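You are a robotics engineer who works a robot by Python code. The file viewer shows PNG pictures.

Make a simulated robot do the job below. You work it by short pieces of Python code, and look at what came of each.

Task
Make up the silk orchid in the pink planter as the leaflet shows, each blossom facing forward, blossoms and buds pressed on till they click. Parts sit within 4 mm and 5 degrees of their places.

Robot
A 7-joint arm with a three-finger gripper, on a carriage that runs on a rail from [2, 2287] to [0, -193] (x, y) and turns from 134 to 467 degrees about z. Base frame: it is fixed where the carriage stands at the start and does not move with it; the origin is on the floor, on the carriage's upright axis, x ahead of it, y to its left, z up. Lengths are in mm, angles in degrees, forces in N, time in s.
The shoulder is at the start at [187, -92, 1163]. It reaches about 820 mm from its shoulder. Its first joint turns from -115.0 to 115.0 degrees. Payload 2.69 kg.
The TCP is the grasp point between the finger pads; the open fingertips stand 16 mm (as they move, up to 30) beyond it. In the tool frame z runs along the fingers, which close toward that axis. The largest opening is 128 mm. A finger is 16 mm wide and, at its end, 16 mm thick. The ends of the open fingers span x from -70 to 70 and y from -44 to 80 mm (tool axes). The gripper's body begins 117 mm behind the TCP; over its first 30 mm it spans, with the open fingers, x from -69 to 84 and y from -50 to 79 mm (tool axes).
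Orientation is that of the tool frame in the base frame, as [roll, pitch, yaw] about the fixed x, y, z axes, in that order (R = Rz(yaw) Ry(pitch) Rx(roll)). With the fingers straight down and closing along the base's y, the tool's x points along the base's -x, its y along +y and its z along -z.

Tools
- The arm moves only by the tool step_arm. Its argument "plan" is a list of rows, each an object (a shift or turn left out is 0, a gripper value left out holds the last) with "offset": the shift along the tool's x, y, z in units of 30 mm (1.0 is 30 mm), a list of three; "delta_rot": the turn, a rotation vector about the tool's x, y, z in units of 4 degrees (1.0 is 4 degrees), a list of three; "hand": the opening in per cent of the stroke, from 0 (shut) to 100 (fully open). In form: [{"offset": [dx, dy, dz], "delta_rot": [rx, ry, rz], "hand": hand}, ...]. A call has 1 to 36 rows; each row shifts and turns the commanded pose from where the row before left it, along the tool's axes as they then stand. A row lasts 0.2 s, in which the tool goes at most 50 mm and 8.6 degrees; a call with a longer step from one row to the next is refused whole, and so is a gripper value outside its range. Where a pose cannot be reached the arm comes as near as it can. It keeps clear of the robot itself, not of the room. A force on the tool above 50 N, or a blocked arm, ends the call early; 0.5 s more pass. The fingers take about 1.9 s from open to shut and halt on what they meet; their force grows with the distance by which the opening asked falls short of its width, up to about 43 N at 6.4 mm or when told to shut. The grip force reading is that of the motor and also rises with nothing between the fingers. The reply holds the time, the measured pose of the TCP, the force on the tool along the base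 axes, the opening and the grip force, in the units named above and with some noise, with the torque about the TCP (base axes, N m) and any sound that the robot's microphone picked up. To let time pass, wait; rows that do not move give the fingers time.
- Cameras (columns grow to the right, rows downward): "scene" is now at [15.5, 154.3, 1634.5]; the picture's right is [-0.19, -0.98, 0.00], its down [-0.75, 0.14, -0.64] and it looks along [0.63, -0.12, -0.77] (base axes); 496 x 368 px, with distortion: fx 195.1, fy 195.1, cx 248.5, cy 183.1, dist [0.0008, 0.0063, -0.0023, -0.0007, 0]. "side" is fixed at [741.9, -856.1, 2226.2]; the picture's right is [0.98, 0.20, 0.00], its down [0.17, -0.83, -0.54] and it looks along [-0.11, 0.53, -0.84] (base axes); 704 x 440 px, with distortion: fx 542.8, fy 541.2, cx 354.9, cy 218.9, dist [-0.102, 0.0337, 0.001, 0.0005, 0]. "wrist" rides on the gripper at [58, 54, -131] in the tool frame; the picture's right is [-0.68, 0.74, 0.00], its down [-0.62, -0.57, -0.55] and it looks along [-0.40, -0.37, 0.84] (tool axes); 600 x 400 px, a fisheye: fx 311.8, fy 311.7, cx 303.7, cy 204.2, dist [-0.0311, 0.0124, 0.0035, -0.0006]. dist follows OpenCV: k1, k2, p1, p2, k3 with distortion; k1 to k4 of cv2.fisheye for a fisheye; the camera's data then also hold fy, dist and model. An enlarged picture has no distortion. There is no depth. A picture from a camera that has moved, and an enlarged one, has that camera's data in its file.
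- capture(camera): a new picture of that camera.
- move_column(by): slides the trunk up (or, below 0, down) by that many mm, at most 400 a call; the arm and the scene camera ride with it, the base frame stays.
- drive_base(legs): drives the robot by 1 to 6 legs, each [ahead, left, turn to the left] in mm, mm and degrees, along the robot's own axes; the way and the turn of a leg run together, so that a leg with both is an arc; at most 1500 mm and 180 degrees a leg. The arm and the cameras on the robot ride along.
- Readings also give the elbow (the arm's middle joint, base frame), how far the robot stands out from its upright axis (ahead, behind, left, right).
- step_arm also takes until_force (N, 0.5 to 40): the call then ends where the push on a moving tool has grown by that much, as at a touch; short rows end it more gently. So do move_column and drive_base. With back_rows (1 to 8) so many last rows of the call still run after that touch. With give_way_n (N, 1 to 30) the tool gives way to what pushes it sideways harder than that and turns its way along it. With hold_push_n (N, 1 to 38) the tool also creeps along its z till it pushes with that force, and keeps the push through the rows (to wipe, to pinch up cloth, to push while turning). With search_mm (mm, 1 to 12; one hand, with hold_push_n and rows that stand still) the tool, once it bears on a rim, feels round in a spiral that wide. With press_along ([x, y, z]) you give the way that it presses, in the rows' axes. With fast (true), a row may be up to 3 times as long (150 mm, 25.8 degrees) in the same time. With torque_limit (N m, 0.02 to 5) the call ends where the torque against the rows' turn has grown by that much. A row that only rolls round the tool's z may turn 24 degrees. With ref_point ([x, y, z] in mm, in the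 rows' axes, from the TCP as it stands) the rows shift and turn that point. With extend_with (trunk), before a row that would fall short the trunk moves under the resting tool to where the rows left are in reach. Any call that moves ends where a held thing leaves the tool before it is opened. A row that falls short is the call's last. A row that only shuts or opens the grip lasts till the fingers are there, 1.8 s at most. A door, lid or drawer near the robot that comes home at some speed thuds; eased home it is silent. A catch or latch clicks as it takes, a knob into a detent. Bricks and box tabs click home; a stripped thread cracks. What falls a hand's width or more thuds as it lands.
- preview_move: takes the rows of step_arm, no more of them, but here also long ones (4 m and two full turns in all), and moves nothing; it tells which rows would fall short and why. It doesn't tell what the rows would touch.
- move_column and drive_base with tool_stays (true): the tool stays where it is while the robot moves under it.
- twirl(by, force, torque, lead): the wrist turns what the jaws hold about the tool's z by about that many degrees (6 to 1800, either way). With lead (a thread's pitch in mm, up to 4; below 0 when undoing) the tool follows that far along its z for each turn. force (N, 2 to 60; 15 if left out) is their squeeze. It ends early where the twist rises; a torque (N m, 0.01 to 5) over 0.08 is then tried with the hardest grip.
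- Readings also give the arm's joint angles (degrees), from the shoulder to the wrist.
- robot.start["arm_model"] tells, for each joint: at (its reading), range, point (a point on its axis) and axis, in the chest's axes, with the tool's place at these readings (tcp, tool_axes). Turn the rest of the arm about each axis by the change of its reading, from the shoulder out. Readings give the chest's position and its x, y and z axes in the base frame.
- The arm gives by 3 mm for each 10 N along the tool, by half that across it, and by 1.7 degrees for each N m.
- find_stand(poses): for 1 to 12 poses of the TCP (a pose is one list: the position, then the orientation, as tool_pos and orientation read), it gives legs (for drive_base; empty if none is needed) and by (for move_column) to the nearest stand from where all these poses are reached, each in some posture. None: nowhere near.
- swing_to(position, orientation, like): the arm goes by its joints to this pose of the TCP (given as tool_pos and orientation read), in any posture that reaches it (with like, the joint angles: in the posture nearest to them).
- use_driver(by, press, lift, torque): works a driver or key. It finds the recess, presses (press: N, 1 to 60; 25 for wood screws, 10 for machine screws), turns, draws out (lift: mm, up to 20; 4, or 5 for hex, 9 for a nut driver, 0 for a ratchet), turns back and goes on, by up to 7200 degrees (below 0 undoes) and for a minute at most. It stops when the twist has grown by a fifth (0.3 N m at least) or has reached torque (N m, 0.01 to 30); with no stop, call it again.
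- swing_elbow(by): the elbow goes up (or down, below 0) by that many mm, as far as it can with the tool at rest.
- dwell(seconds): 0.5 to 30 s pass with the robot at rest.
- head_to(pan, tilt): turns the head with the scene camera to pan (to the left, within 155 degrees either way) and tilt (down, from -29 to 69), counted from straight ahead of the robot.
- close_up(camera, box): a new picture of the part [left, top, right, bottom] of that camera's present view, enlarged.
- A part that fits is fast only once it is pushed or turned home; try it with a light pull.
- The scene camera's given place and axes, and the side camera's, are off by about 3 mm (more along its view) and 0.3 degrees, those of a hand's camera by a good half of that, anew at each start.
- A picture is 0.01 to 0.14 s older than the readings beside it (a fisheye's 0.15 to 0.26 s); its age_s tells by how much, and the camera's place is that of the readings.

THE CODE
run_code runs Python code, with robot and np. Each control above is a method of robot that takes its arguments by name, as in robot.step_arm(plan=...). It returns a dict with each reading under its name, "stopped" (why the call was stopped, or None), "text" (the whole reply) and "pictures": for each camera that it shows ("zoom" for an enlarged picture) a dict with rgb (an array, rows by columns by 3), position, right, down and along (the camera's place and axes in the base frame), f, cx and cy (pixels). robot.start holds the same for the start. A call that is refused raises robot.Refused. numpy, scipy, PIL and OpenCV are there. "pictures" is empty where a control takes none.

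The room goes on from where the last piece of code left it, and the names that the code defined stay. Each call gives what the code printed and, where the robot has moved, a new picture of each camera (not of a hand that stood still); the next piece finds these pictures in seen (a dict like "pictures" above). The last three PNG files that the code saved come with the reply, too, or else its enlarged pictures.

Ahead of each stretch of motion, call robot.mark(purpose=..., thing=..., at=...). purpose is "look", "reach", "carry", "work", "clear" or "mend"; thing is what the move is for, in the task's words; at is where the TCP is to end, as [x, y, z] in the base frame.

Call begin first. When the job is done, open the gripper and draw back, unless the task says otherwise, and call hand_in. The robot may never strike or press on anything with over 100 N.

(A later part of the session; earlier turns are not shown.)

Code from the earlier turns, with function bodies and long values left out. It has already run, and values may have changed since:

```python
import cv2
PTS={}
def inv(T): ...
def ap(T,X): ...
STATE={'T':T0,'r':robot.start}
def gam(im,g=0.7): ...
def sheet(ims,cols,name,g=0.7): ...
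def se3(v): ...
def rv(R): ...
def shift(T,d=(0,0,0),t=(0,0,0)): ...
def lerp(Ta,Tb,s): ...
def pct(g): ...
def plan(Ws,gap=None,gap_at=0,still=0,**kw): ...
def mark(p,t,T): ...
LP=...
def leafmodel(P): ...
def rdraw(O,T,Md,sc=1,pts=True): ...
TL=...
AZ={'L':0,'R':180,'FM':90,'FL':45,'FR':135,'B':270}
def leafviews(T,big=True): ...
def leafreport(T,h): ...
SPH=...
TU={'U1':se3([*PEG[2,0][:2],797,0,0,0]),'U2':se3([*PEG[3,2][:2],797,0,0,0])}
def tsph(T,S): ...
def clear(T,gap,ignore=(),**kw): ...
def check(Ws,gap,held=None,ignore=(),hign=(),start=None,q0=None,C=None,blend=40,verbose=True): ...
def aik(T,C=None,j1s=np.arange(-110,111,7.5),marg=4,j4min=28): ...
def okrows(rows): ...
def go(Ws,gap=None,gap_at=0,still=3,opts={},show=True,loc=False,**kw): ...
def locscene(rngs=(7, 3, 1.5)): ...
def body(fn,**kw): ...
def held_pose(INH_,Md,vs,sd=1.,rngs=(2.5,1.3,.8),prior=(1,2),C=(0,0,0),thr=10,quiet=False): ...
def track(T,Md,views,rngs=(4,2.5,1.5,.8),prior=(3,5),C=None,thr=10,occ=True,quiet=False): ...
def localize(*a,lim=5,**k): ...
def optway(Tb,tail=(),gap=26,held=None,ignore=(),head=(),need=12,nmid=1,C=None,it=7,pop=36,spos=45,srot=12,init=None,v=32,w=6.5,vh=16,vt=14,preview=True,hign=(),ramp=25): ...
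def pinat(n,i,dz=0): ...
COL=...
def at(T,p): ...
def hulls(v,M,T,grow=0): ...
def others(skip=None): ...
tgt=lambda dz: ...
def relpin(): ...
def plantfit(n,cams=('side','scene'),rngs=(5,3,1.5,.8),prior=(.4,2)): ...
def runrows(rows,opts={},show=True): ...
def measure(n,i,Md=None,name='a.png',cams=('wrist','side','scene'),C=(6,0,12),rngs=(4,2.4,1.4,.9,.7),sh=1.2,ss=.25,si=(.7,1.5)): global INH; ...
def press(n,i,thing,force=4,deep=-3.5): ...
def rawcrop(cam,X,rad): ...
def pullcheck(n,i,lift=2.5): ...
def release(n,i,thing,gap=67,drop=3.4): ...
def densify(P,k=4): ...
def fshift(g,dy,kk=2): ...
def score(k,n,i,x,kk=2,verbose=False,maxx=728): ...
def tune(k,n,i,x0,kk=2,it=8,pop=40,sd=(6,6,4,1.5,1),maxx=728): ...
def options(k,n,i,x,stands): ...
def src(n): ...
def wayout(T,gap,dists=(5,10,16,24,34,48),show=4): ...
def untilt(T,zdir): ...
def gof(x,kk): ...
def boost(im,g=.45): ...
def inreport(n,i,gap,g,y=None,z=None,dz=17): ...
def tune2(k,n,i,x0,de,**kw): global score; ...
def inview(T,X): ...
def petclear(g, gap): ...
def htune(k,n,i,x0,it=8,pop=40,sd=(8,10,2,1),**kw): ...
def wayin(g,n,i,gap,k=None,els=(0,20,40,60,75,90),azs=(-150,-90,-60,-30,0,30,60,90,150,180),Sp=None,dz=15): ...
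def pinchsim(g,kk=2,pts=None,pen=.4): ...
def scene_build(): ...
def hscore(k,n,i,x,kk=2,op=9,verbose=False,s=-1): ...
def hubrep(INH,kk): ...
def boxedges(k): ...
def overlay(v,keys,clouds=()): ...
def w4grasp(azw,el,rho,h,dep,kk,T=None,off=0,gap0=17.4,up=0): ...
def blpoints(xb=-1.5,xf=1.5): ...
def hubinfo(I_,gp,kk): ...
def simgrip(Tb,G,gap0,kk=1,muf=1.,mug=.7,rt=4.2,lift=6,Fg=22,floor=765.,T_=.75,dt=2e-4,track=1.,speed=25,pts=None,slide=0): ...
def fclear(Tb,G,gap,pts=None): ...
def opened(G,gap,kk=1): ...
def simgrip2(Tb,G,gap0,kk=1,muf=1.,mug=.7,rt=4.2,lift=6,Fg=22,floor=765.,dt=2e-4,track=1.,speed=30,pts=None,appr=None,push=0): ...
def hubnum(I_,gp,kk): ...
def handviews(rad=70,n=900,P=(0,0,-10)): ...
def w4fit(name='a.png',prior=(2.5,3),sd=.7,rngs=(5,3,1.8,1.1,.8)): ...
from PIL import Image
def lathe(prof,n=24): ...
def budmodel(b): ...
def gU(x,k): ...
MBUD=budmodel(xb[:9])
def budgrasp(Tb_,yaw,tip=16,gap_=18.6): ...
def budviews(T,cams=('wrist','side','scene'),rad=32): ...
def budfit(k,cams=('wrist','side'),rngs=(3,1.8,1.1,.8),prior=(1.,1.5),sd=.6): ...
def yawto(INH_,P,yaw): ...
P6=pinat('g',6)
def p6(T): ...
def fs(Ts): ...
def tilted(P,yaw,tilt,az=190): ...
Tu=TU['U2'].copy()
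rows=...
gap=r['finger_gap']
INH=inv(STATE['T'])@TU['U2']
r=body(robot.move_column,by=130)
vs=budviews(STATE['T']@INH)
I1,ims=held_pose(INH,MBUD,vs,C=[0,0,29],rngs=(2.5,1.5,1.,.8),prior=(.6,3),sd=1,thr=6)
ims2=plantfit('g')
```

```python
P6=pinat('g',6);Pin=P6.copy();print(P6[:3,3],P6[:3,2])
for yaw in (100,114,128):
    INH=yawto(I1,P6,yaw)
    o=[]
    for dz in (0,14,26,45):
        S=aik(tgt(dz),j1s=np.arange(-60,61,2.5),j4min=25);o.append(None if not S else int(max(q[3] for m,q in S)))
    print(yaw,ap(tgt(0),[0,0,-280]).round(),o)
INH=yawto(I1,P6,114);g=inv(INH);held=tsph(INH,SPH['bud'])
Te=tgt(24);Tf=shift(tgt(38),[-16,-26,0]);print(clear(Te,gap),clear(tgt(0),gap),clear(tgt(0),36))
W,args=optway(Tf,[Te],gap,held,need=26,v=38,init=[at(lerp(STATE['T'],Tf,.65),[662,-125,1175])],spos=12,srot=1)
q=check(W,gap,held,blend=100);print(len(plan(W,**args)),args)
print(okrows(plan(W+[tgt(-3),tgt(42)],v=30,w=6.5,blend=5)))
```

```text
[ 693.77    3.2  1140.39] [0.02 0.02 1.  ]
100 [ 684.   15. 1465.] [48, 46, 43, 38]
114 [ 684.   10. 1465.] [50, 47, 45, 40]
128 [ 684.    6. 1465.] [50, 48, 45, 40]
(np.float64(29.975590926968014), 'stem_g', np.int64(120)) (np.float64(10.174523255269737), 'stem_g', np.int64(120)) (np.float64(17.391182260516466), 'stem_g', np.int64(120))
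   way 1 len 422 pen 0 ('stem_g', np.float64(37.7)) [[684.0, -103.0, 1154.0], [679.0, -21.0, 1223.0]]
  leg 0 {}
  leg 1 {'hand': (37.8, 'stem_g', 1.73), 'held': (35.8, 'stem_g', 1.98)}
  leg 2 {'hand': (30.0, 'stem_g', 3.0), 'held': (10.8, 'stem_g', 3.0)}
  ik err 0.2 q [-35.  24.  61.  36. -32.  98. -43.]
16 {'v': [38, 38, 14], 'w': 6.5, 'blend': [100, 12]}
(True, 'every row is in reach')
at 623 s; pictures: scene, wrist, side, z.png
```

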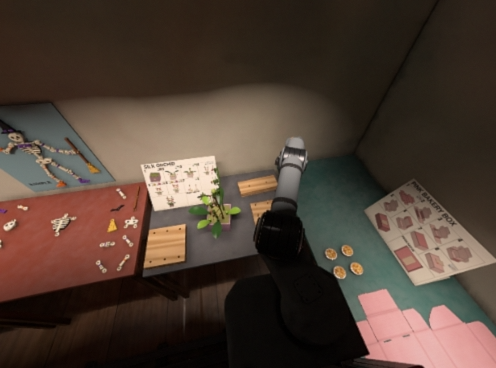

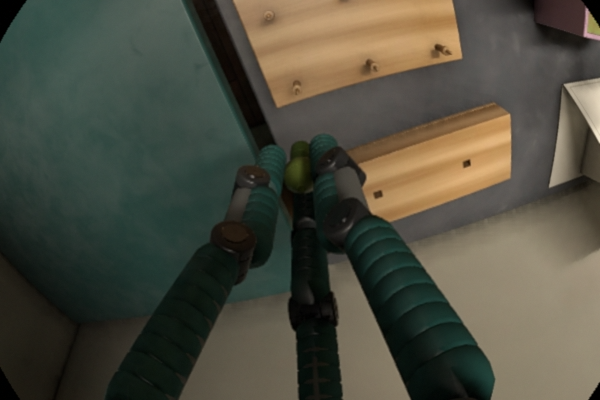

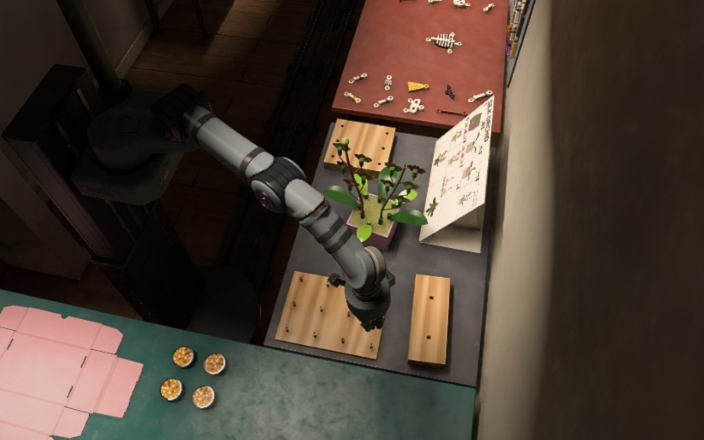

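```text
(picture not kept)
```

```python
mark('carry','bud',tgt(0))
r=go(W,loc=True,**args);print(r['finger_gap'],r['gripper_force'])
Pin=measure('g',6,Md=MBUD,C=(0,0,29),si=(.35,2))
print(ap(INH,[0,0,29.5]).round(2),INH[:3,2].round(3))
```

```text
t 626.6 pos [694.5, 5.9, 1206.9] F [0.11, 0.11, -0.21] M [0.01, -0.02, 0.0] gap 18.7 gf 25.0 q [-35, 22, 60, 36, -32, 98, -42] 
   seen: shift [-0.45  2.16 -2.14] [-0.15 -0.25 -0.17] sd [0.79 0.75 1.03] n 288 / 288 br:134 sr:134 sr1:20
   pose [ 693.68    7.25 1206.12] err [-0.55  2.47 -2.8 ] [-0.24 -0.36 -0.27]
18.7 25.0
   hand [ 0.56  1.32  0.37 -0.08  0.12 -0.05] in hand [-0.07  0.11 -0.08 -0.72 -0.17  0.05]
g foot-hole [ -0.9   -0.92 -36.44] rot err [-1.52  1.39 -2.97]
   pin alone [-0.16 -0.06 -0.11] [15, 25, 0]
   hub - pin [ 2.61  1.68 20.7 ] rot [-1.  -0.2 -0.2]
[-0.1  -0.13 15.15] [-0.04 -0.02 -1.  ]
at 627 s; pictures: scene, wrist, side, z.png, a.png
```

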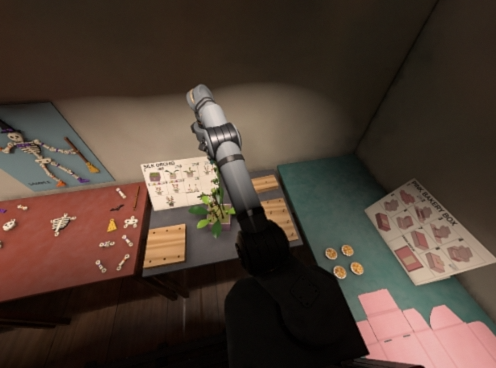

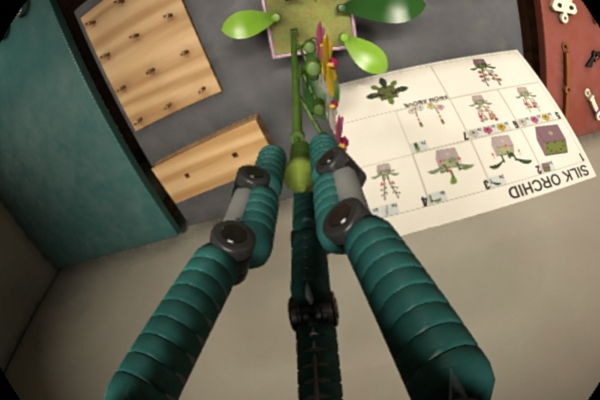

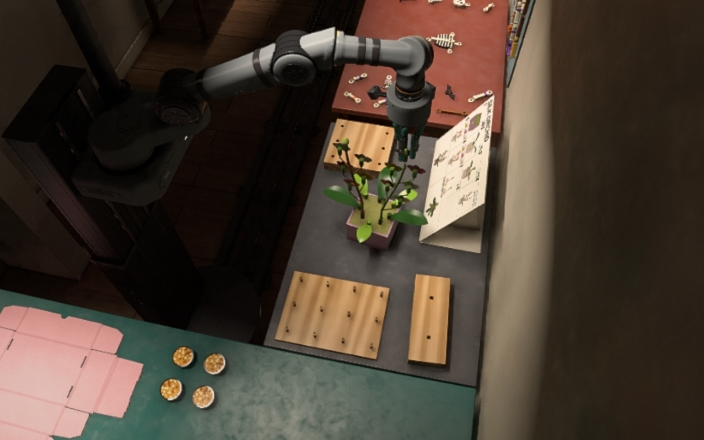

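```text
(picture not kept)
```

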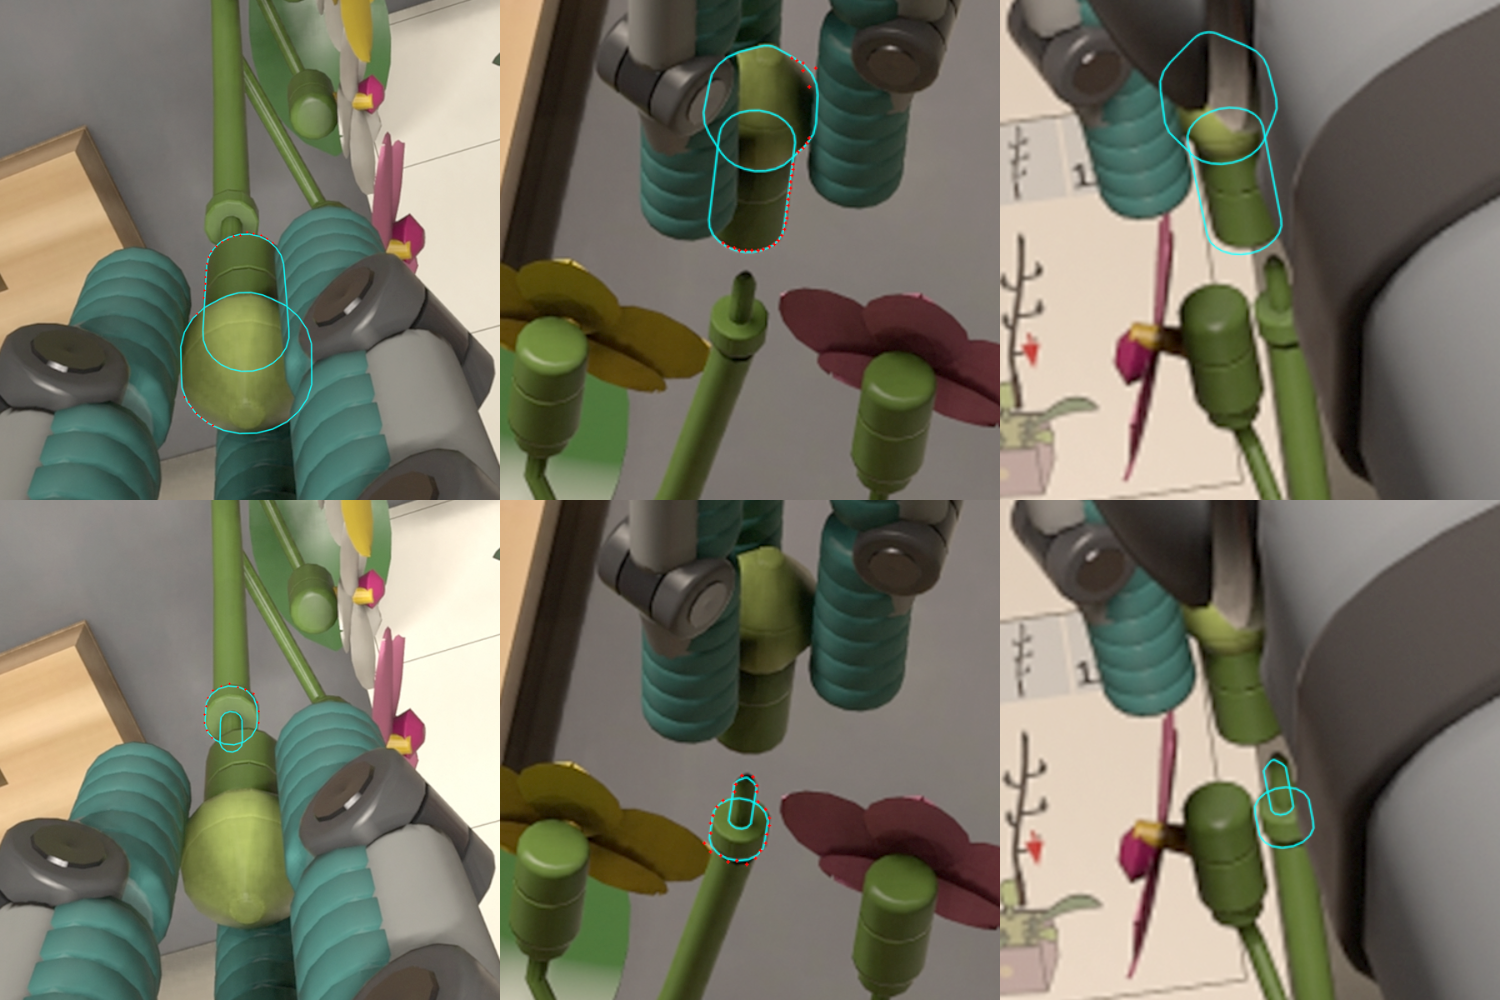

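```python
Pin=Pin@se3([0,0,0,0,0,0]);P0=Pin.copy()
go([tgt(17),tgt(14.4)],v=5,blend=2,opts={'until_force':3},show=False)
Pin=measure('g',6,Md=MBUD,cams=('wrist','side'),C=(0,0,29),si=(.25,1));print((Pin[:3,3]-P0[:3,3]).round(2))
rel=inv(Pin)@STATE['T']@INH;print(rel[:3,3].round(2))
```

```text
hand [-0.23 -0.88 -1.03  0.07 -0.07  0.12] in hand [-0.03  0.09  0.01  0.28 -0.09  0.  ]
g foot-hole [ -0.94  -1.02 -36.68] rot err [-1.37  1.33 -2.06]
   pin alone [ 0.37 -0.1   0.1 ] [13, 19]
   hub - pin [-0.44 -0.25 15.52] rot [ 0.2  0.1 -0.1]
[ 0.19 -0.19  0.02]
[-0.44 -0.25 15.52]
at 628 s; pictures: scene, wrist, side, z.png, a.png
```

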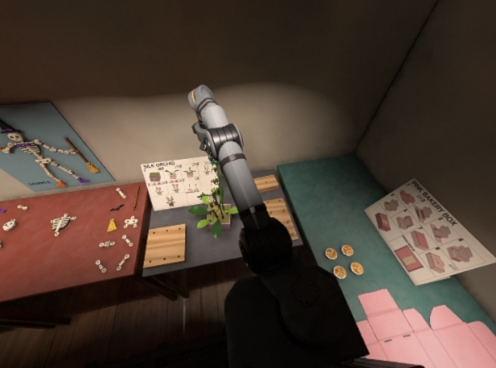

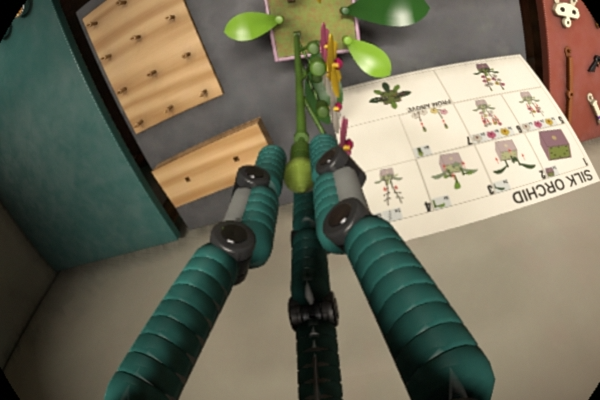

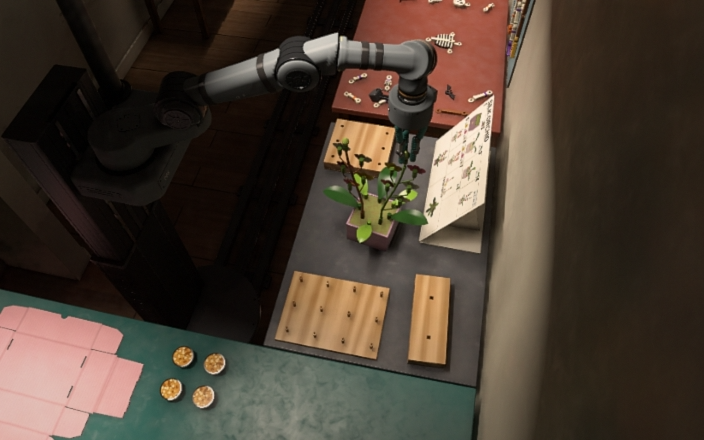

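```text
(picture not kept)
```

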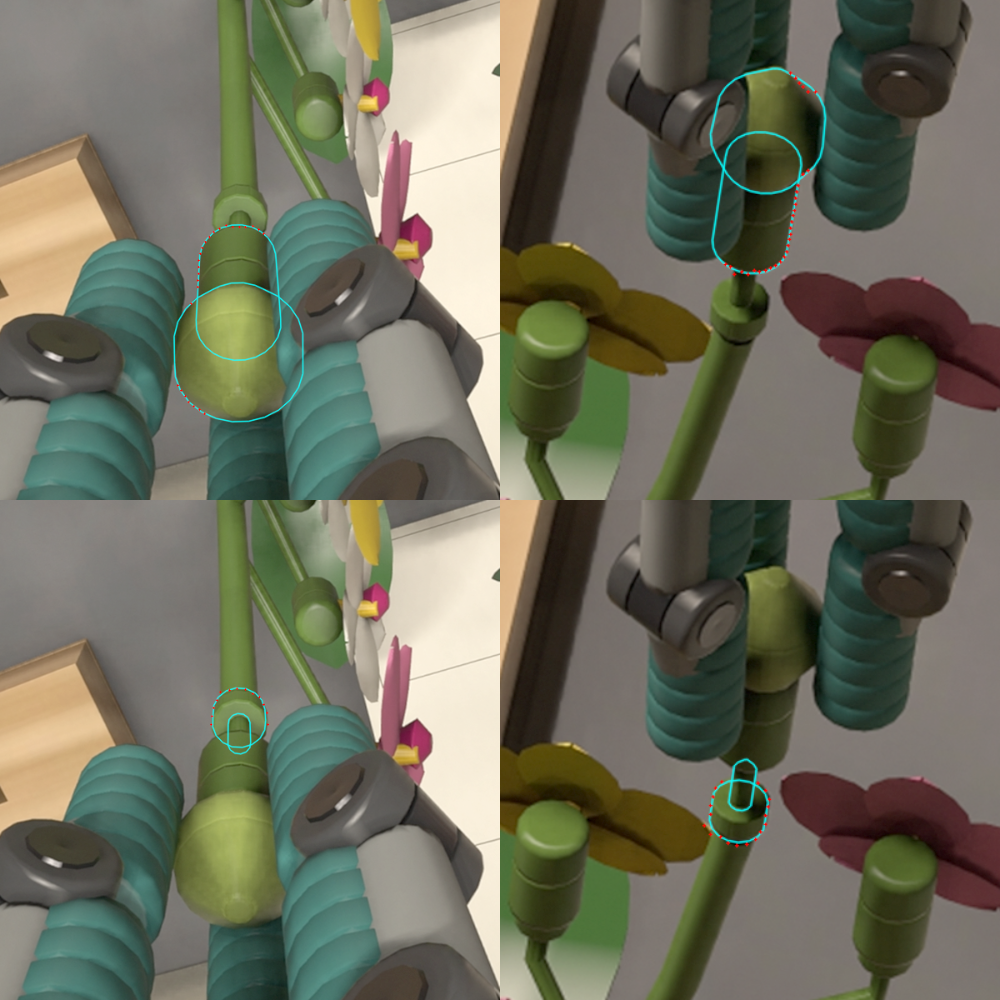

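```python
if press('g',6,'bud'): pullcheck('g',6)
```

```text
t 631.7 pos [695.9, 1.8, 1186.1] F [-1.3, -0.1, 0.5] M [0.08, 0.04, -0.06] gap 18.7 gf 24.6 q [-34, 23, 63, 37, -30, 95, -42] {'heard': 'snap'}
STOPPED stopped in row 15: the force on the tool changed by as much as was ask
   hub - pin [-0.02 -0.06 -1.03] rot [ 0.  0. -0.]
   heard ['snap']
t 633.5 pos [694.7, 3.0, 1186.8] F [-0.78, 0.12, -1.33] M [0.06, 0.03, 0.0] gap 18.7 gf 23.7 q [-34, 22, 63, 36, -31, 96, -42] 
   pull ['mean force: [-0.78, 0.12, -1.33]']
at 633 s; pictures: scene, wrist, side, z.png, a.png
```

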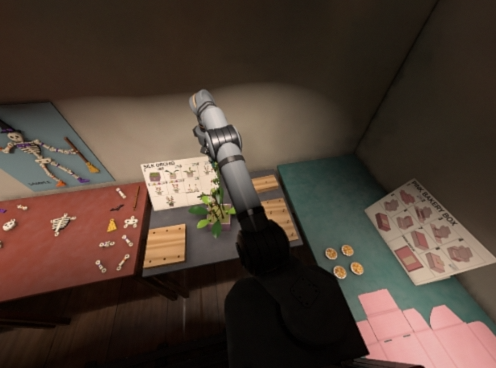

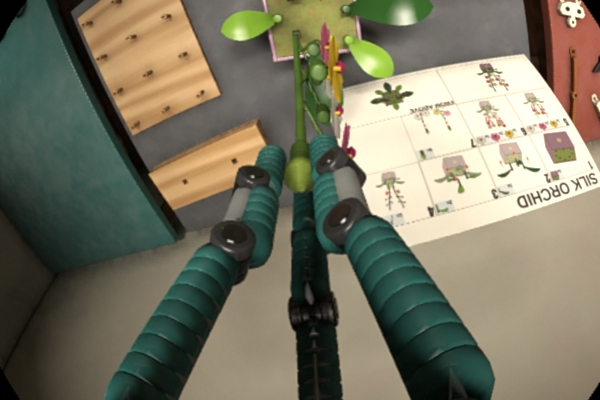

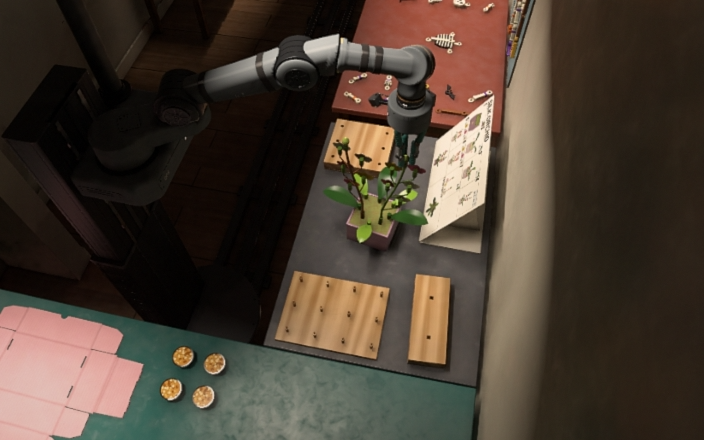

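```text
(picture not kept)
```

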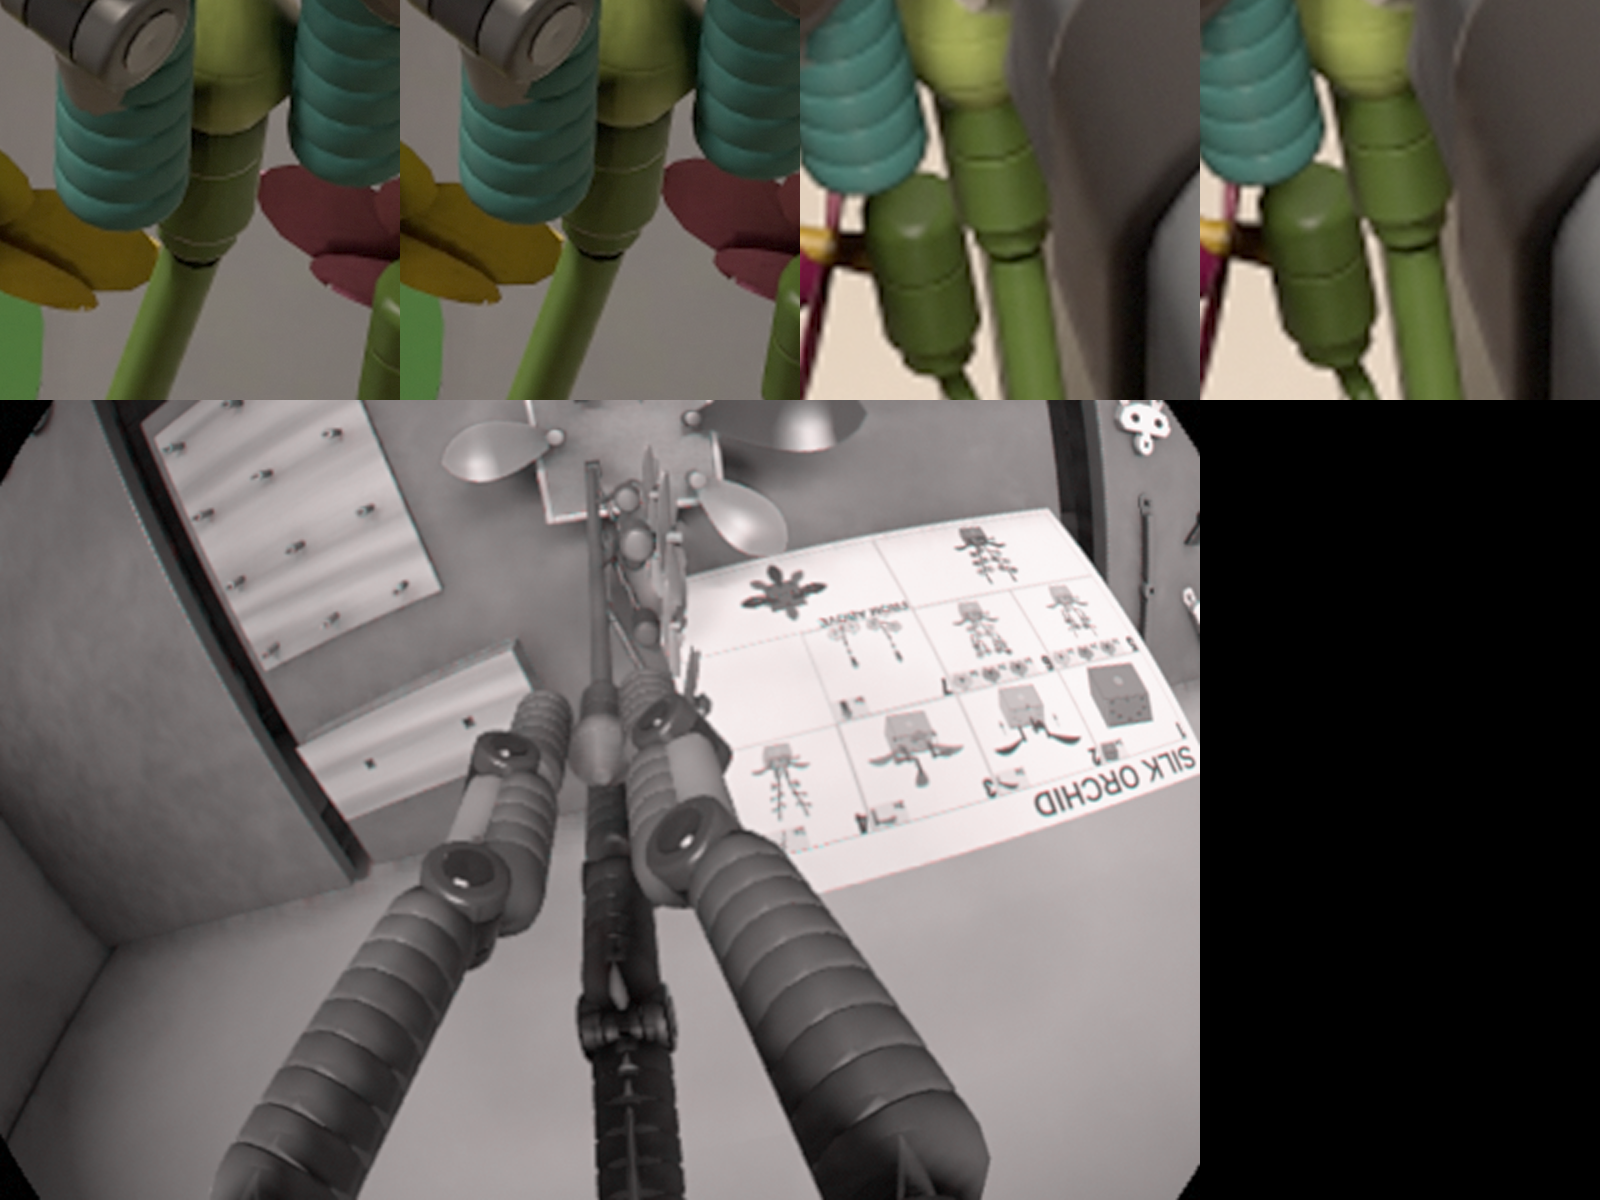

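```python
release('g',6,'bud',38,drop=3)
gap=STATE['r']['finger_gap'];T=STATE['T'].copy();print(gap,clear(T,gap))
T1=shift(T,Pin[:3,2]*40);T2r=shift(T1,[-25,-45,14]);T3r=shift(T1,[-170,-230,20])
W=[T1,T2r,T3r];args=dict(v=[14,26,36],blend=[10,40])
q=check(W,[gap,gap,gap,128],blend=40);print(okrows(plan(W,**args)))
```

```text
t 634.4 pos [696.4, 2.4, 1184.2] F [-0.6, 0.0, 1.7] M [0.02, 0.06, -0.03] gap 18.7 gf 24.7 q [-34, 22, 63, 36, -31, 95, -42] 
t 635.4 pos [696.2, 3.3, 1184.6] F [0.14, 0.19, 0.3] M [-0.01, -0.01, 0.01] gap 37.6 gf 0.2 q [-34, 23, 63, 36, -31, 95, -42] 
37.6 (np.float64(9.16848084548812), 'g6', np.int64(112))
  leg 0 {'hand': (9.0, 'g6', 0.17)}
  leg 1 {'hand': (17.5, 'g6', 1.08)}
  leg 2 {}
  ik err 0.2 q [-49.  73.  29.  90. -20.  70. -68.]
(True, 'every row is in reach')
at 635 s; pictures: scene, wrist, side, z.png
```

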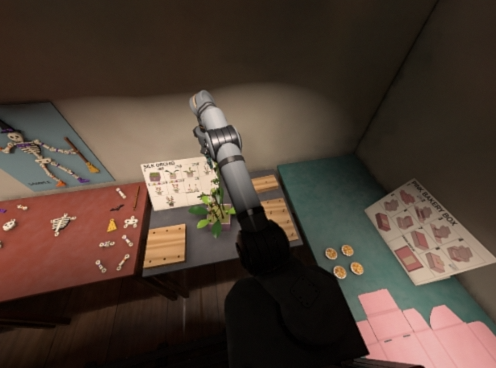

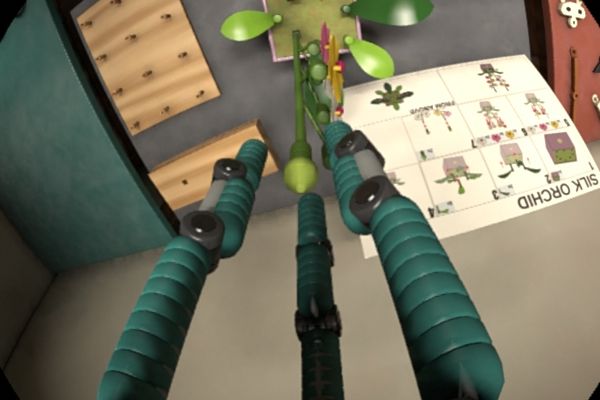

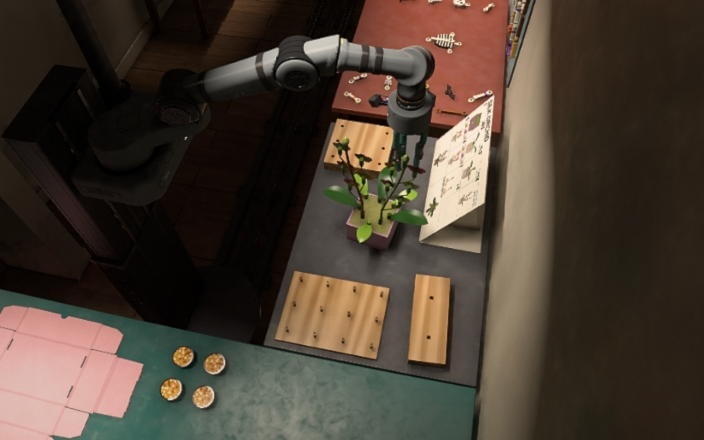

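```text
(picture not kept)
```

```python
mark('clear','bud',T3r)
r=go(W,gap=128,gap_at=1.3,loc=True,**args)
locscene()
a=plantfit('g');b=plantfit('n')
sheet(a[:2]+a[-2:]+b[:2]+b[-2:],4,'a.png')
print(TL.keys());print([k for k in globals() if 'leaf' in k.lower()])
```

```text
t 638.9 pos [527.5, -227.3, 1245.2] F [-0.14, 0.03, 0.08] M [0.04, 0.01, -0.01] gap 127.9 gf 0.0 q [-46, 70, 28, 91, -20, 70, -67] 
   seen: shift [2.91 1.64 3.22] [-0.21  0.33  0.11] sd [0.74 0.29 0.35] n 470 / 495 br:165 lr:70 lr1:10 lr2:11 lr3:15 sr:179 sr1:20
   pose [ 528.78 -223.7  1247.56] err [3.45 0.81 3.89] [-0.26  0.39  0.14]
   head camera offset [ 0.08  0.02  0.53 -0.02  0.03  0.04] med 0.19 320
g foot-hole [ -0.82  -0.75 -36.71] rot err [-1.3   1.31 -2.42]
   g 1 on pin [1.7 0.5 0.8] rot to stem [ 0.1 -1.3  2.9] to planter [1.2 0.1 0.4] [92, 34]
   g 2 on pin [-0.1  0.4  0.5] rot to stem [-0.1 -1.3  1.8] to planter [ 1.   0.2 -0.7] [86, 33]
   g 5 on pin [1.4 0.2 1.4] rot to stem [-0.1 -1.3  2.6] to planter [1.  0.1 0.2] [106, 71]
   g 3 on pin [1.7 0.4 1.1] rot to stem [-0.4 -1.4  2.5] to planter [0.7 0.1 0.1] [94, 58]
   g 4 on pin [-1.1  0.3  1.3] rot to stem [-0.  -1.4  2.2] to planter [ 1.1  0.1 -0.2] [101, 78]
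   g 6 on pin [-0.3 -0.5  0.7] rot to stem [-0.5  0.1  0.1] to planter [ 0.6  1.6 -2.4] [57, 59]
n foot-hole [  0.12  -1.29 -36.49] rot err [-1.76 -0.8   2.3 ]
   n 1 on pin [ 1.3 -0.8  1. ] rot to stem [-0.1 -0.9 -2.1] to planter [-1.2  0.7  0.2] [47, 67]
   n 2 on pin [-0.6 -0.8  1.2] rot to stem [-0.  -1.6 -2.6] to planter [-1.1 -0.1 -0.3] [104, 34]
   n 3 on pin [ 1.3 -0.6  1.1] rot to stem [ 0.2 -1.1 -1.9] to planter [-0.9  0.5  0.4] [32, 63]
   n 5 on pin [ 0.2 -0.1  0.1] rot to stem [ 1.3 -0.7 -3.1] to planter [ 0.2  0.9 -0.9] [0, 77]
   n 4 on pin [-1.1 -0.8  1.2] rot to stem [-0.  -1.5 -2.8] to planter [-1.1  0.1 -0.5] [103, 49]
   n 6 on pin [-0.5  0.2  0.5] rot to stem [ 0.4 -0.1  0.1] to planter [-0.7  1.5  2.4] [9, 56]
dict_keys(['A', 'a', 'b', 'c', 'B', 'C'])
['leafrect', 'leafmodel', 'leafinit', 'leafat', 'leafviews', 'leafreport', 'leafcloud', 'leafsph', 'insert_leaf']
at 639 s; pictures: scene, wrist, side, z.png, a.png
```

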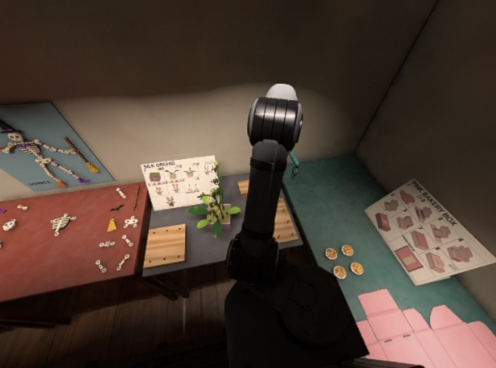

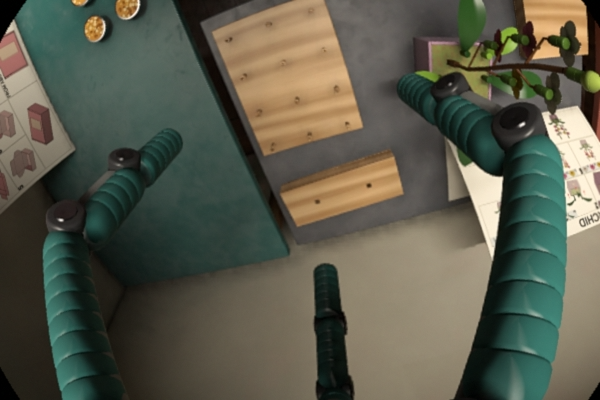

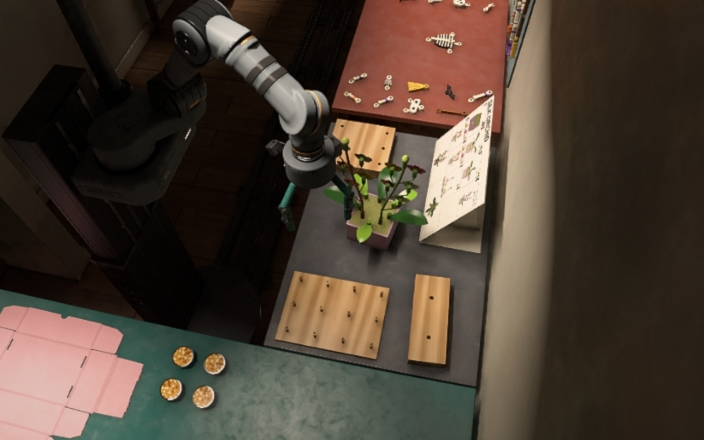

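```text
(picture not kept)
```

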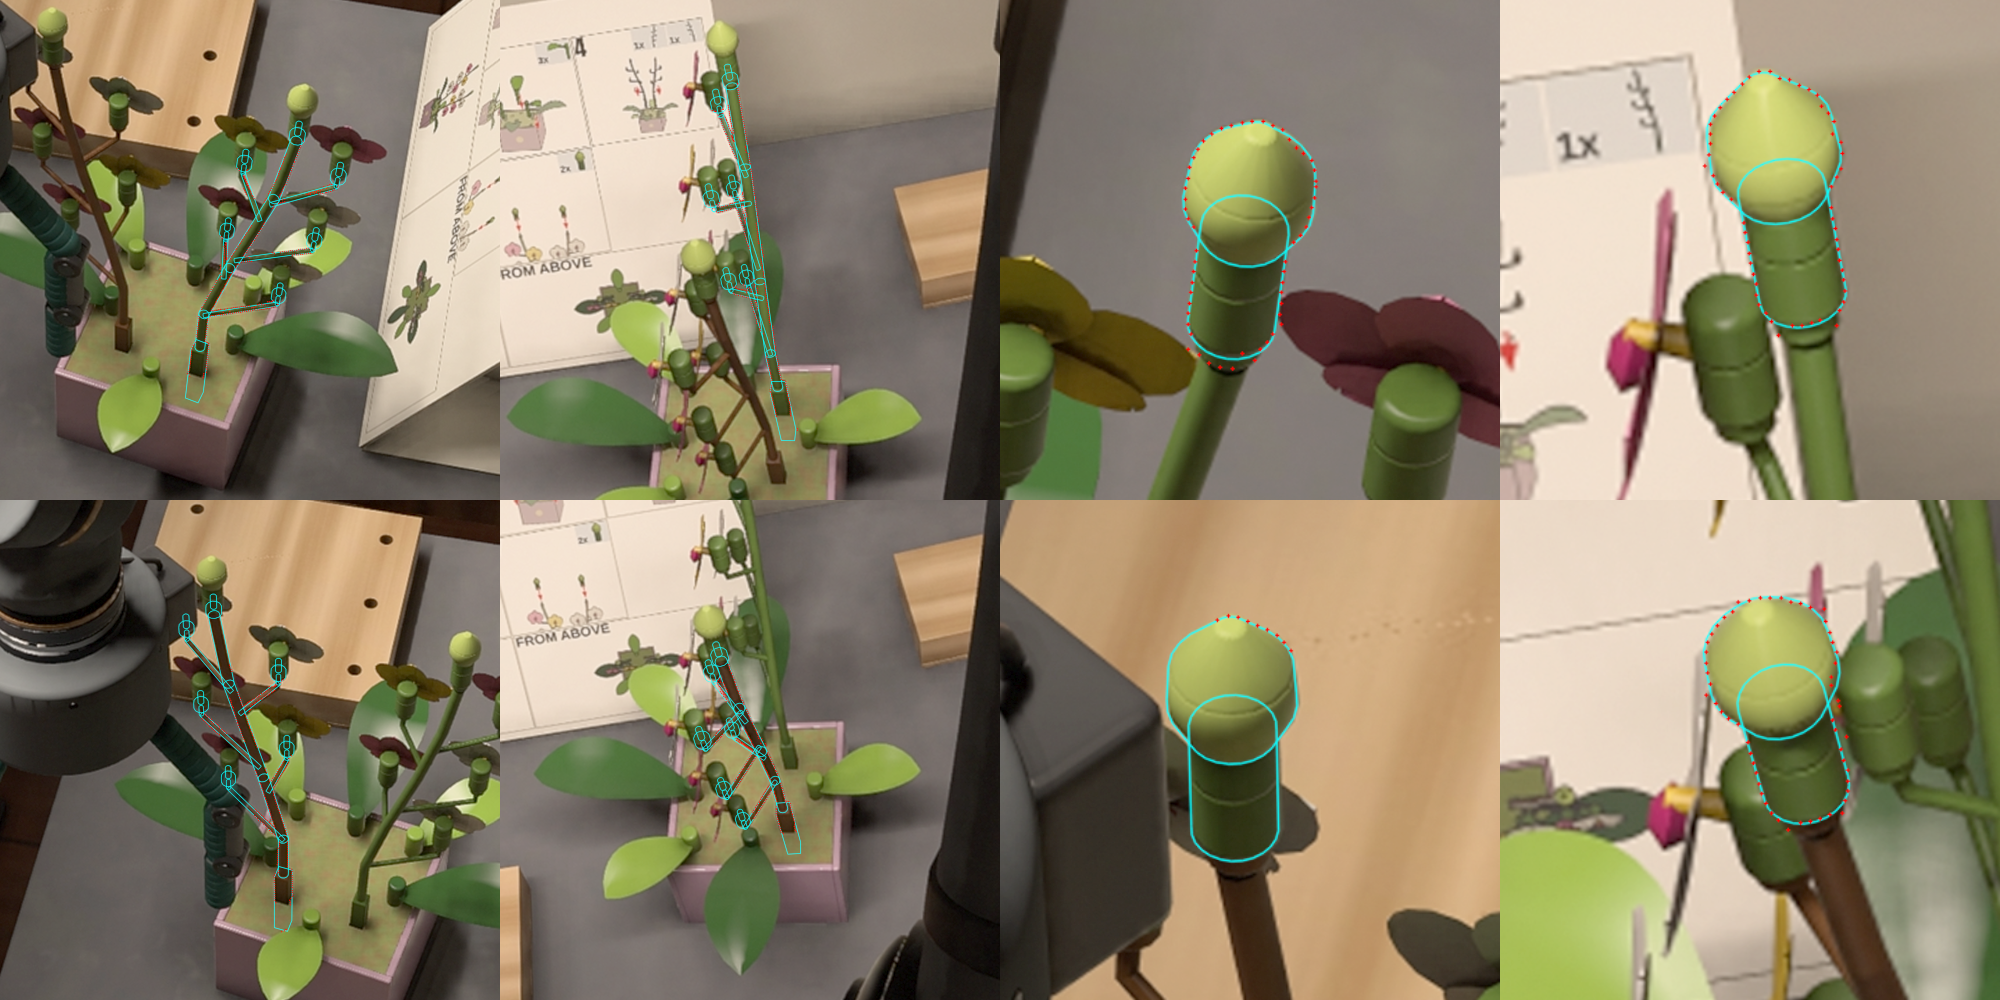

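```python
ims=[]
for k,T_ in TL.items():
    big=k.isupper();Md_=leafmodel(LP['b' if big else 's']);h=min(AZ,key=lambda h:np.linalg.norm(np.array(PTS[h][:2])-T_[:2,3]))
    vs=[v for v in leafviews(T_,big) if v['cam']!='wrist']
    for v in vs: v['occ']=[x for m,Tm_ in others() for x in hulls(v,m,Tm_)]
    Tn_,Os=track(T_,Md_,vs,prior=(.7,3),C=[0,0,-40],quiet=True,rngs=(5,3,1.5,.9))
    print(k,end=' ');leafreport(Tn_,h);print('     change',(Tn_[:3,3]-T_[:3,3]).round(1),np.degrees(rv(Tn_[:3,:3]@T_[:3,:3].T)).round(1))
    ims+=[cv2.resize(rdraw(O_,Tn_,Md_),(450,450)) for O_ in Os]
sheet(ims,4,'a.png')
```

```text
A L top-hole [ 1.1  -0.   23.88] tip depth 35.701266875749866 rot err [0.78 1.31 0.15]
     change [-0.2 -0.2  0. ] [0.5 0.1 0.3]
a FL top-hole [ 1.21  0.89 23.78] tip depth 35.78461263805764 rot err [-1.5   1.07 -0.26]
     change [ 1.2  0.9 -0.2] [-1.5  1.1 -0.3]
b FR top-hole [-0.75  0.93 23.35] tip depth 36.21781798696327 rot err [-1.1  -1.68  0.32]
     change [-0.8  0.9 -0.7] [-1.1 -1.7  0.3]
c B top-hole [ 0.27 -0.87 23.33] tip depth 36.25693733898231 rot err [ 1.25 -0.09  0.82]
     change [ 0.3 -0.9 -0.7] [ 1.2 -0.1  0.8]
B FM top-hole [ 0.19  0.95 23.87] tip depth 35.69706108825244 rot err [-1.93 -0.01  0.37]
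     change [-0.2 -0.3  0.2] [-0.6 -0.4 -0.5]
C R top-hole [-0.95 -0.4  23.67] tip depth 35.9005786002615 rot err [-0.81 -1.52  1.94]
     change [ 0.3 -0.  -0.3] [-1.3  0.2  1.3]
at 639 s; pictures: a.png
```

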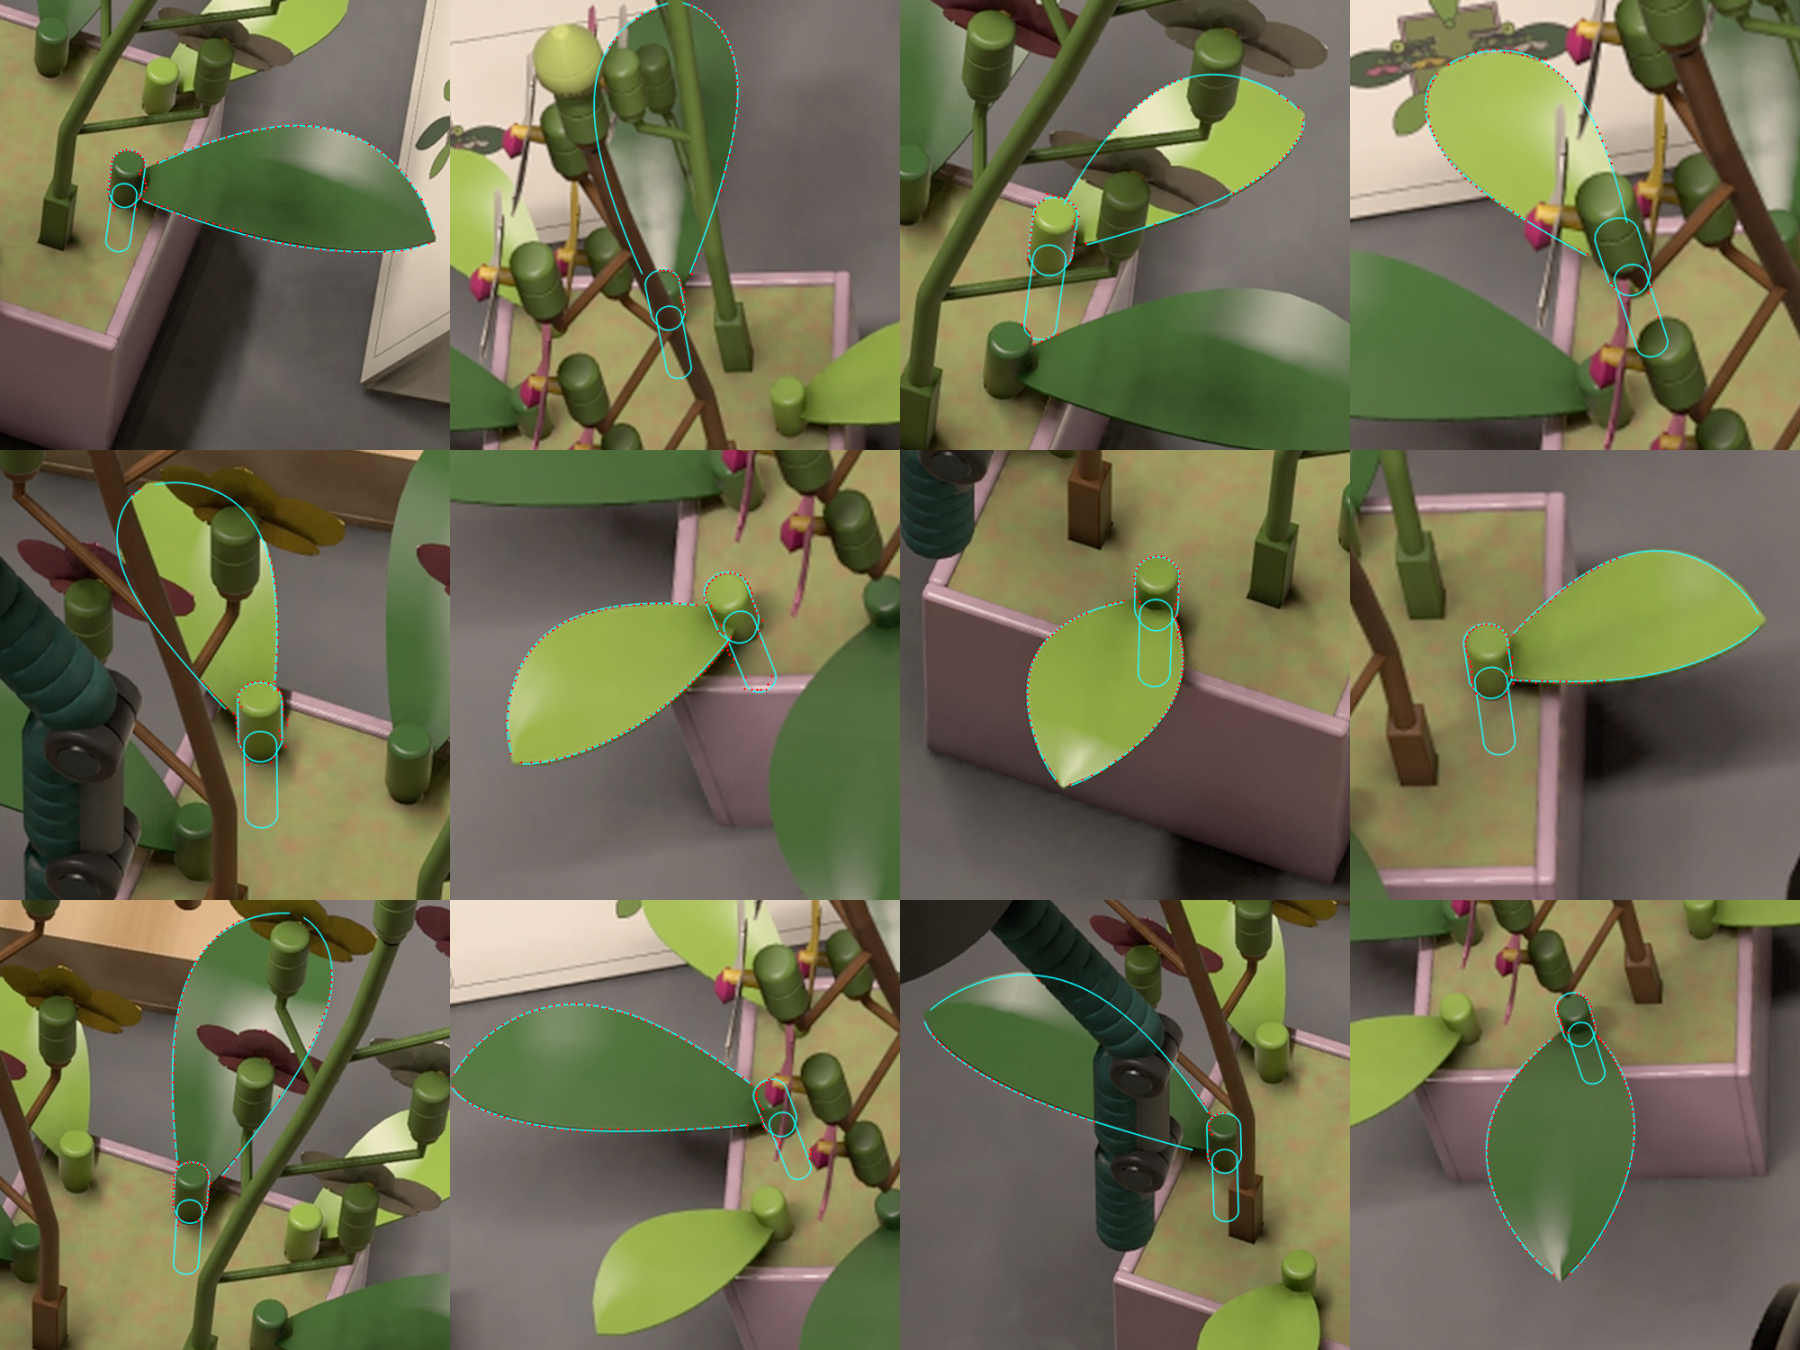

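```python
print(COL)
ims=[]
r=robot.close_up(camera='scene',box=[138,150,222,213]);ims.append(r['pictures']['zoom']['rgb'])
r=robot.close_up(camera='scene',box=[160,192,184,210]);ims.append(r['pictures']['zoom']['rgb'])
r=robot.close_up(camera='side',box=[305,130,465,230]);ims.append(r['pictures']['zoom']['rgb'])
r=robot.close_up(camera='side',box=[420,165,490,209]);ims.append(r['pictures']['zoom']['rgb'])
sheet([cv2.resize(gam(i),(900,640),interpolation=cv2.INTER_CUBIC) for i in ims],2,'b.png')
s0=robot.start['pictures']['side']['rgb'];s1=robot.capture(camera='side')['pictures']['side']['rgb']
d=np.stack([gam(s0).mean(2),gam(s1).mean(2),gam(s1).mean(2)],2).astype(np.uint8)
Image.fromarray(cv2.resize(d,(1408,880),interpolation=cv2.INTER_CUBIC)).save('a.png')
```

```text
{('g', 1): 'W', ('g', 2): 'P', ('g', 3): 'W', ('g', 4): 'Y', ('g', 5): 'P', ('n', 1): 'P', ('n', 2): 'Y', ('n', 3): 'P', ('n', 4): 'W', ('n', 5): 'W'}
at 639 s; pictures: b.png, a.png
```

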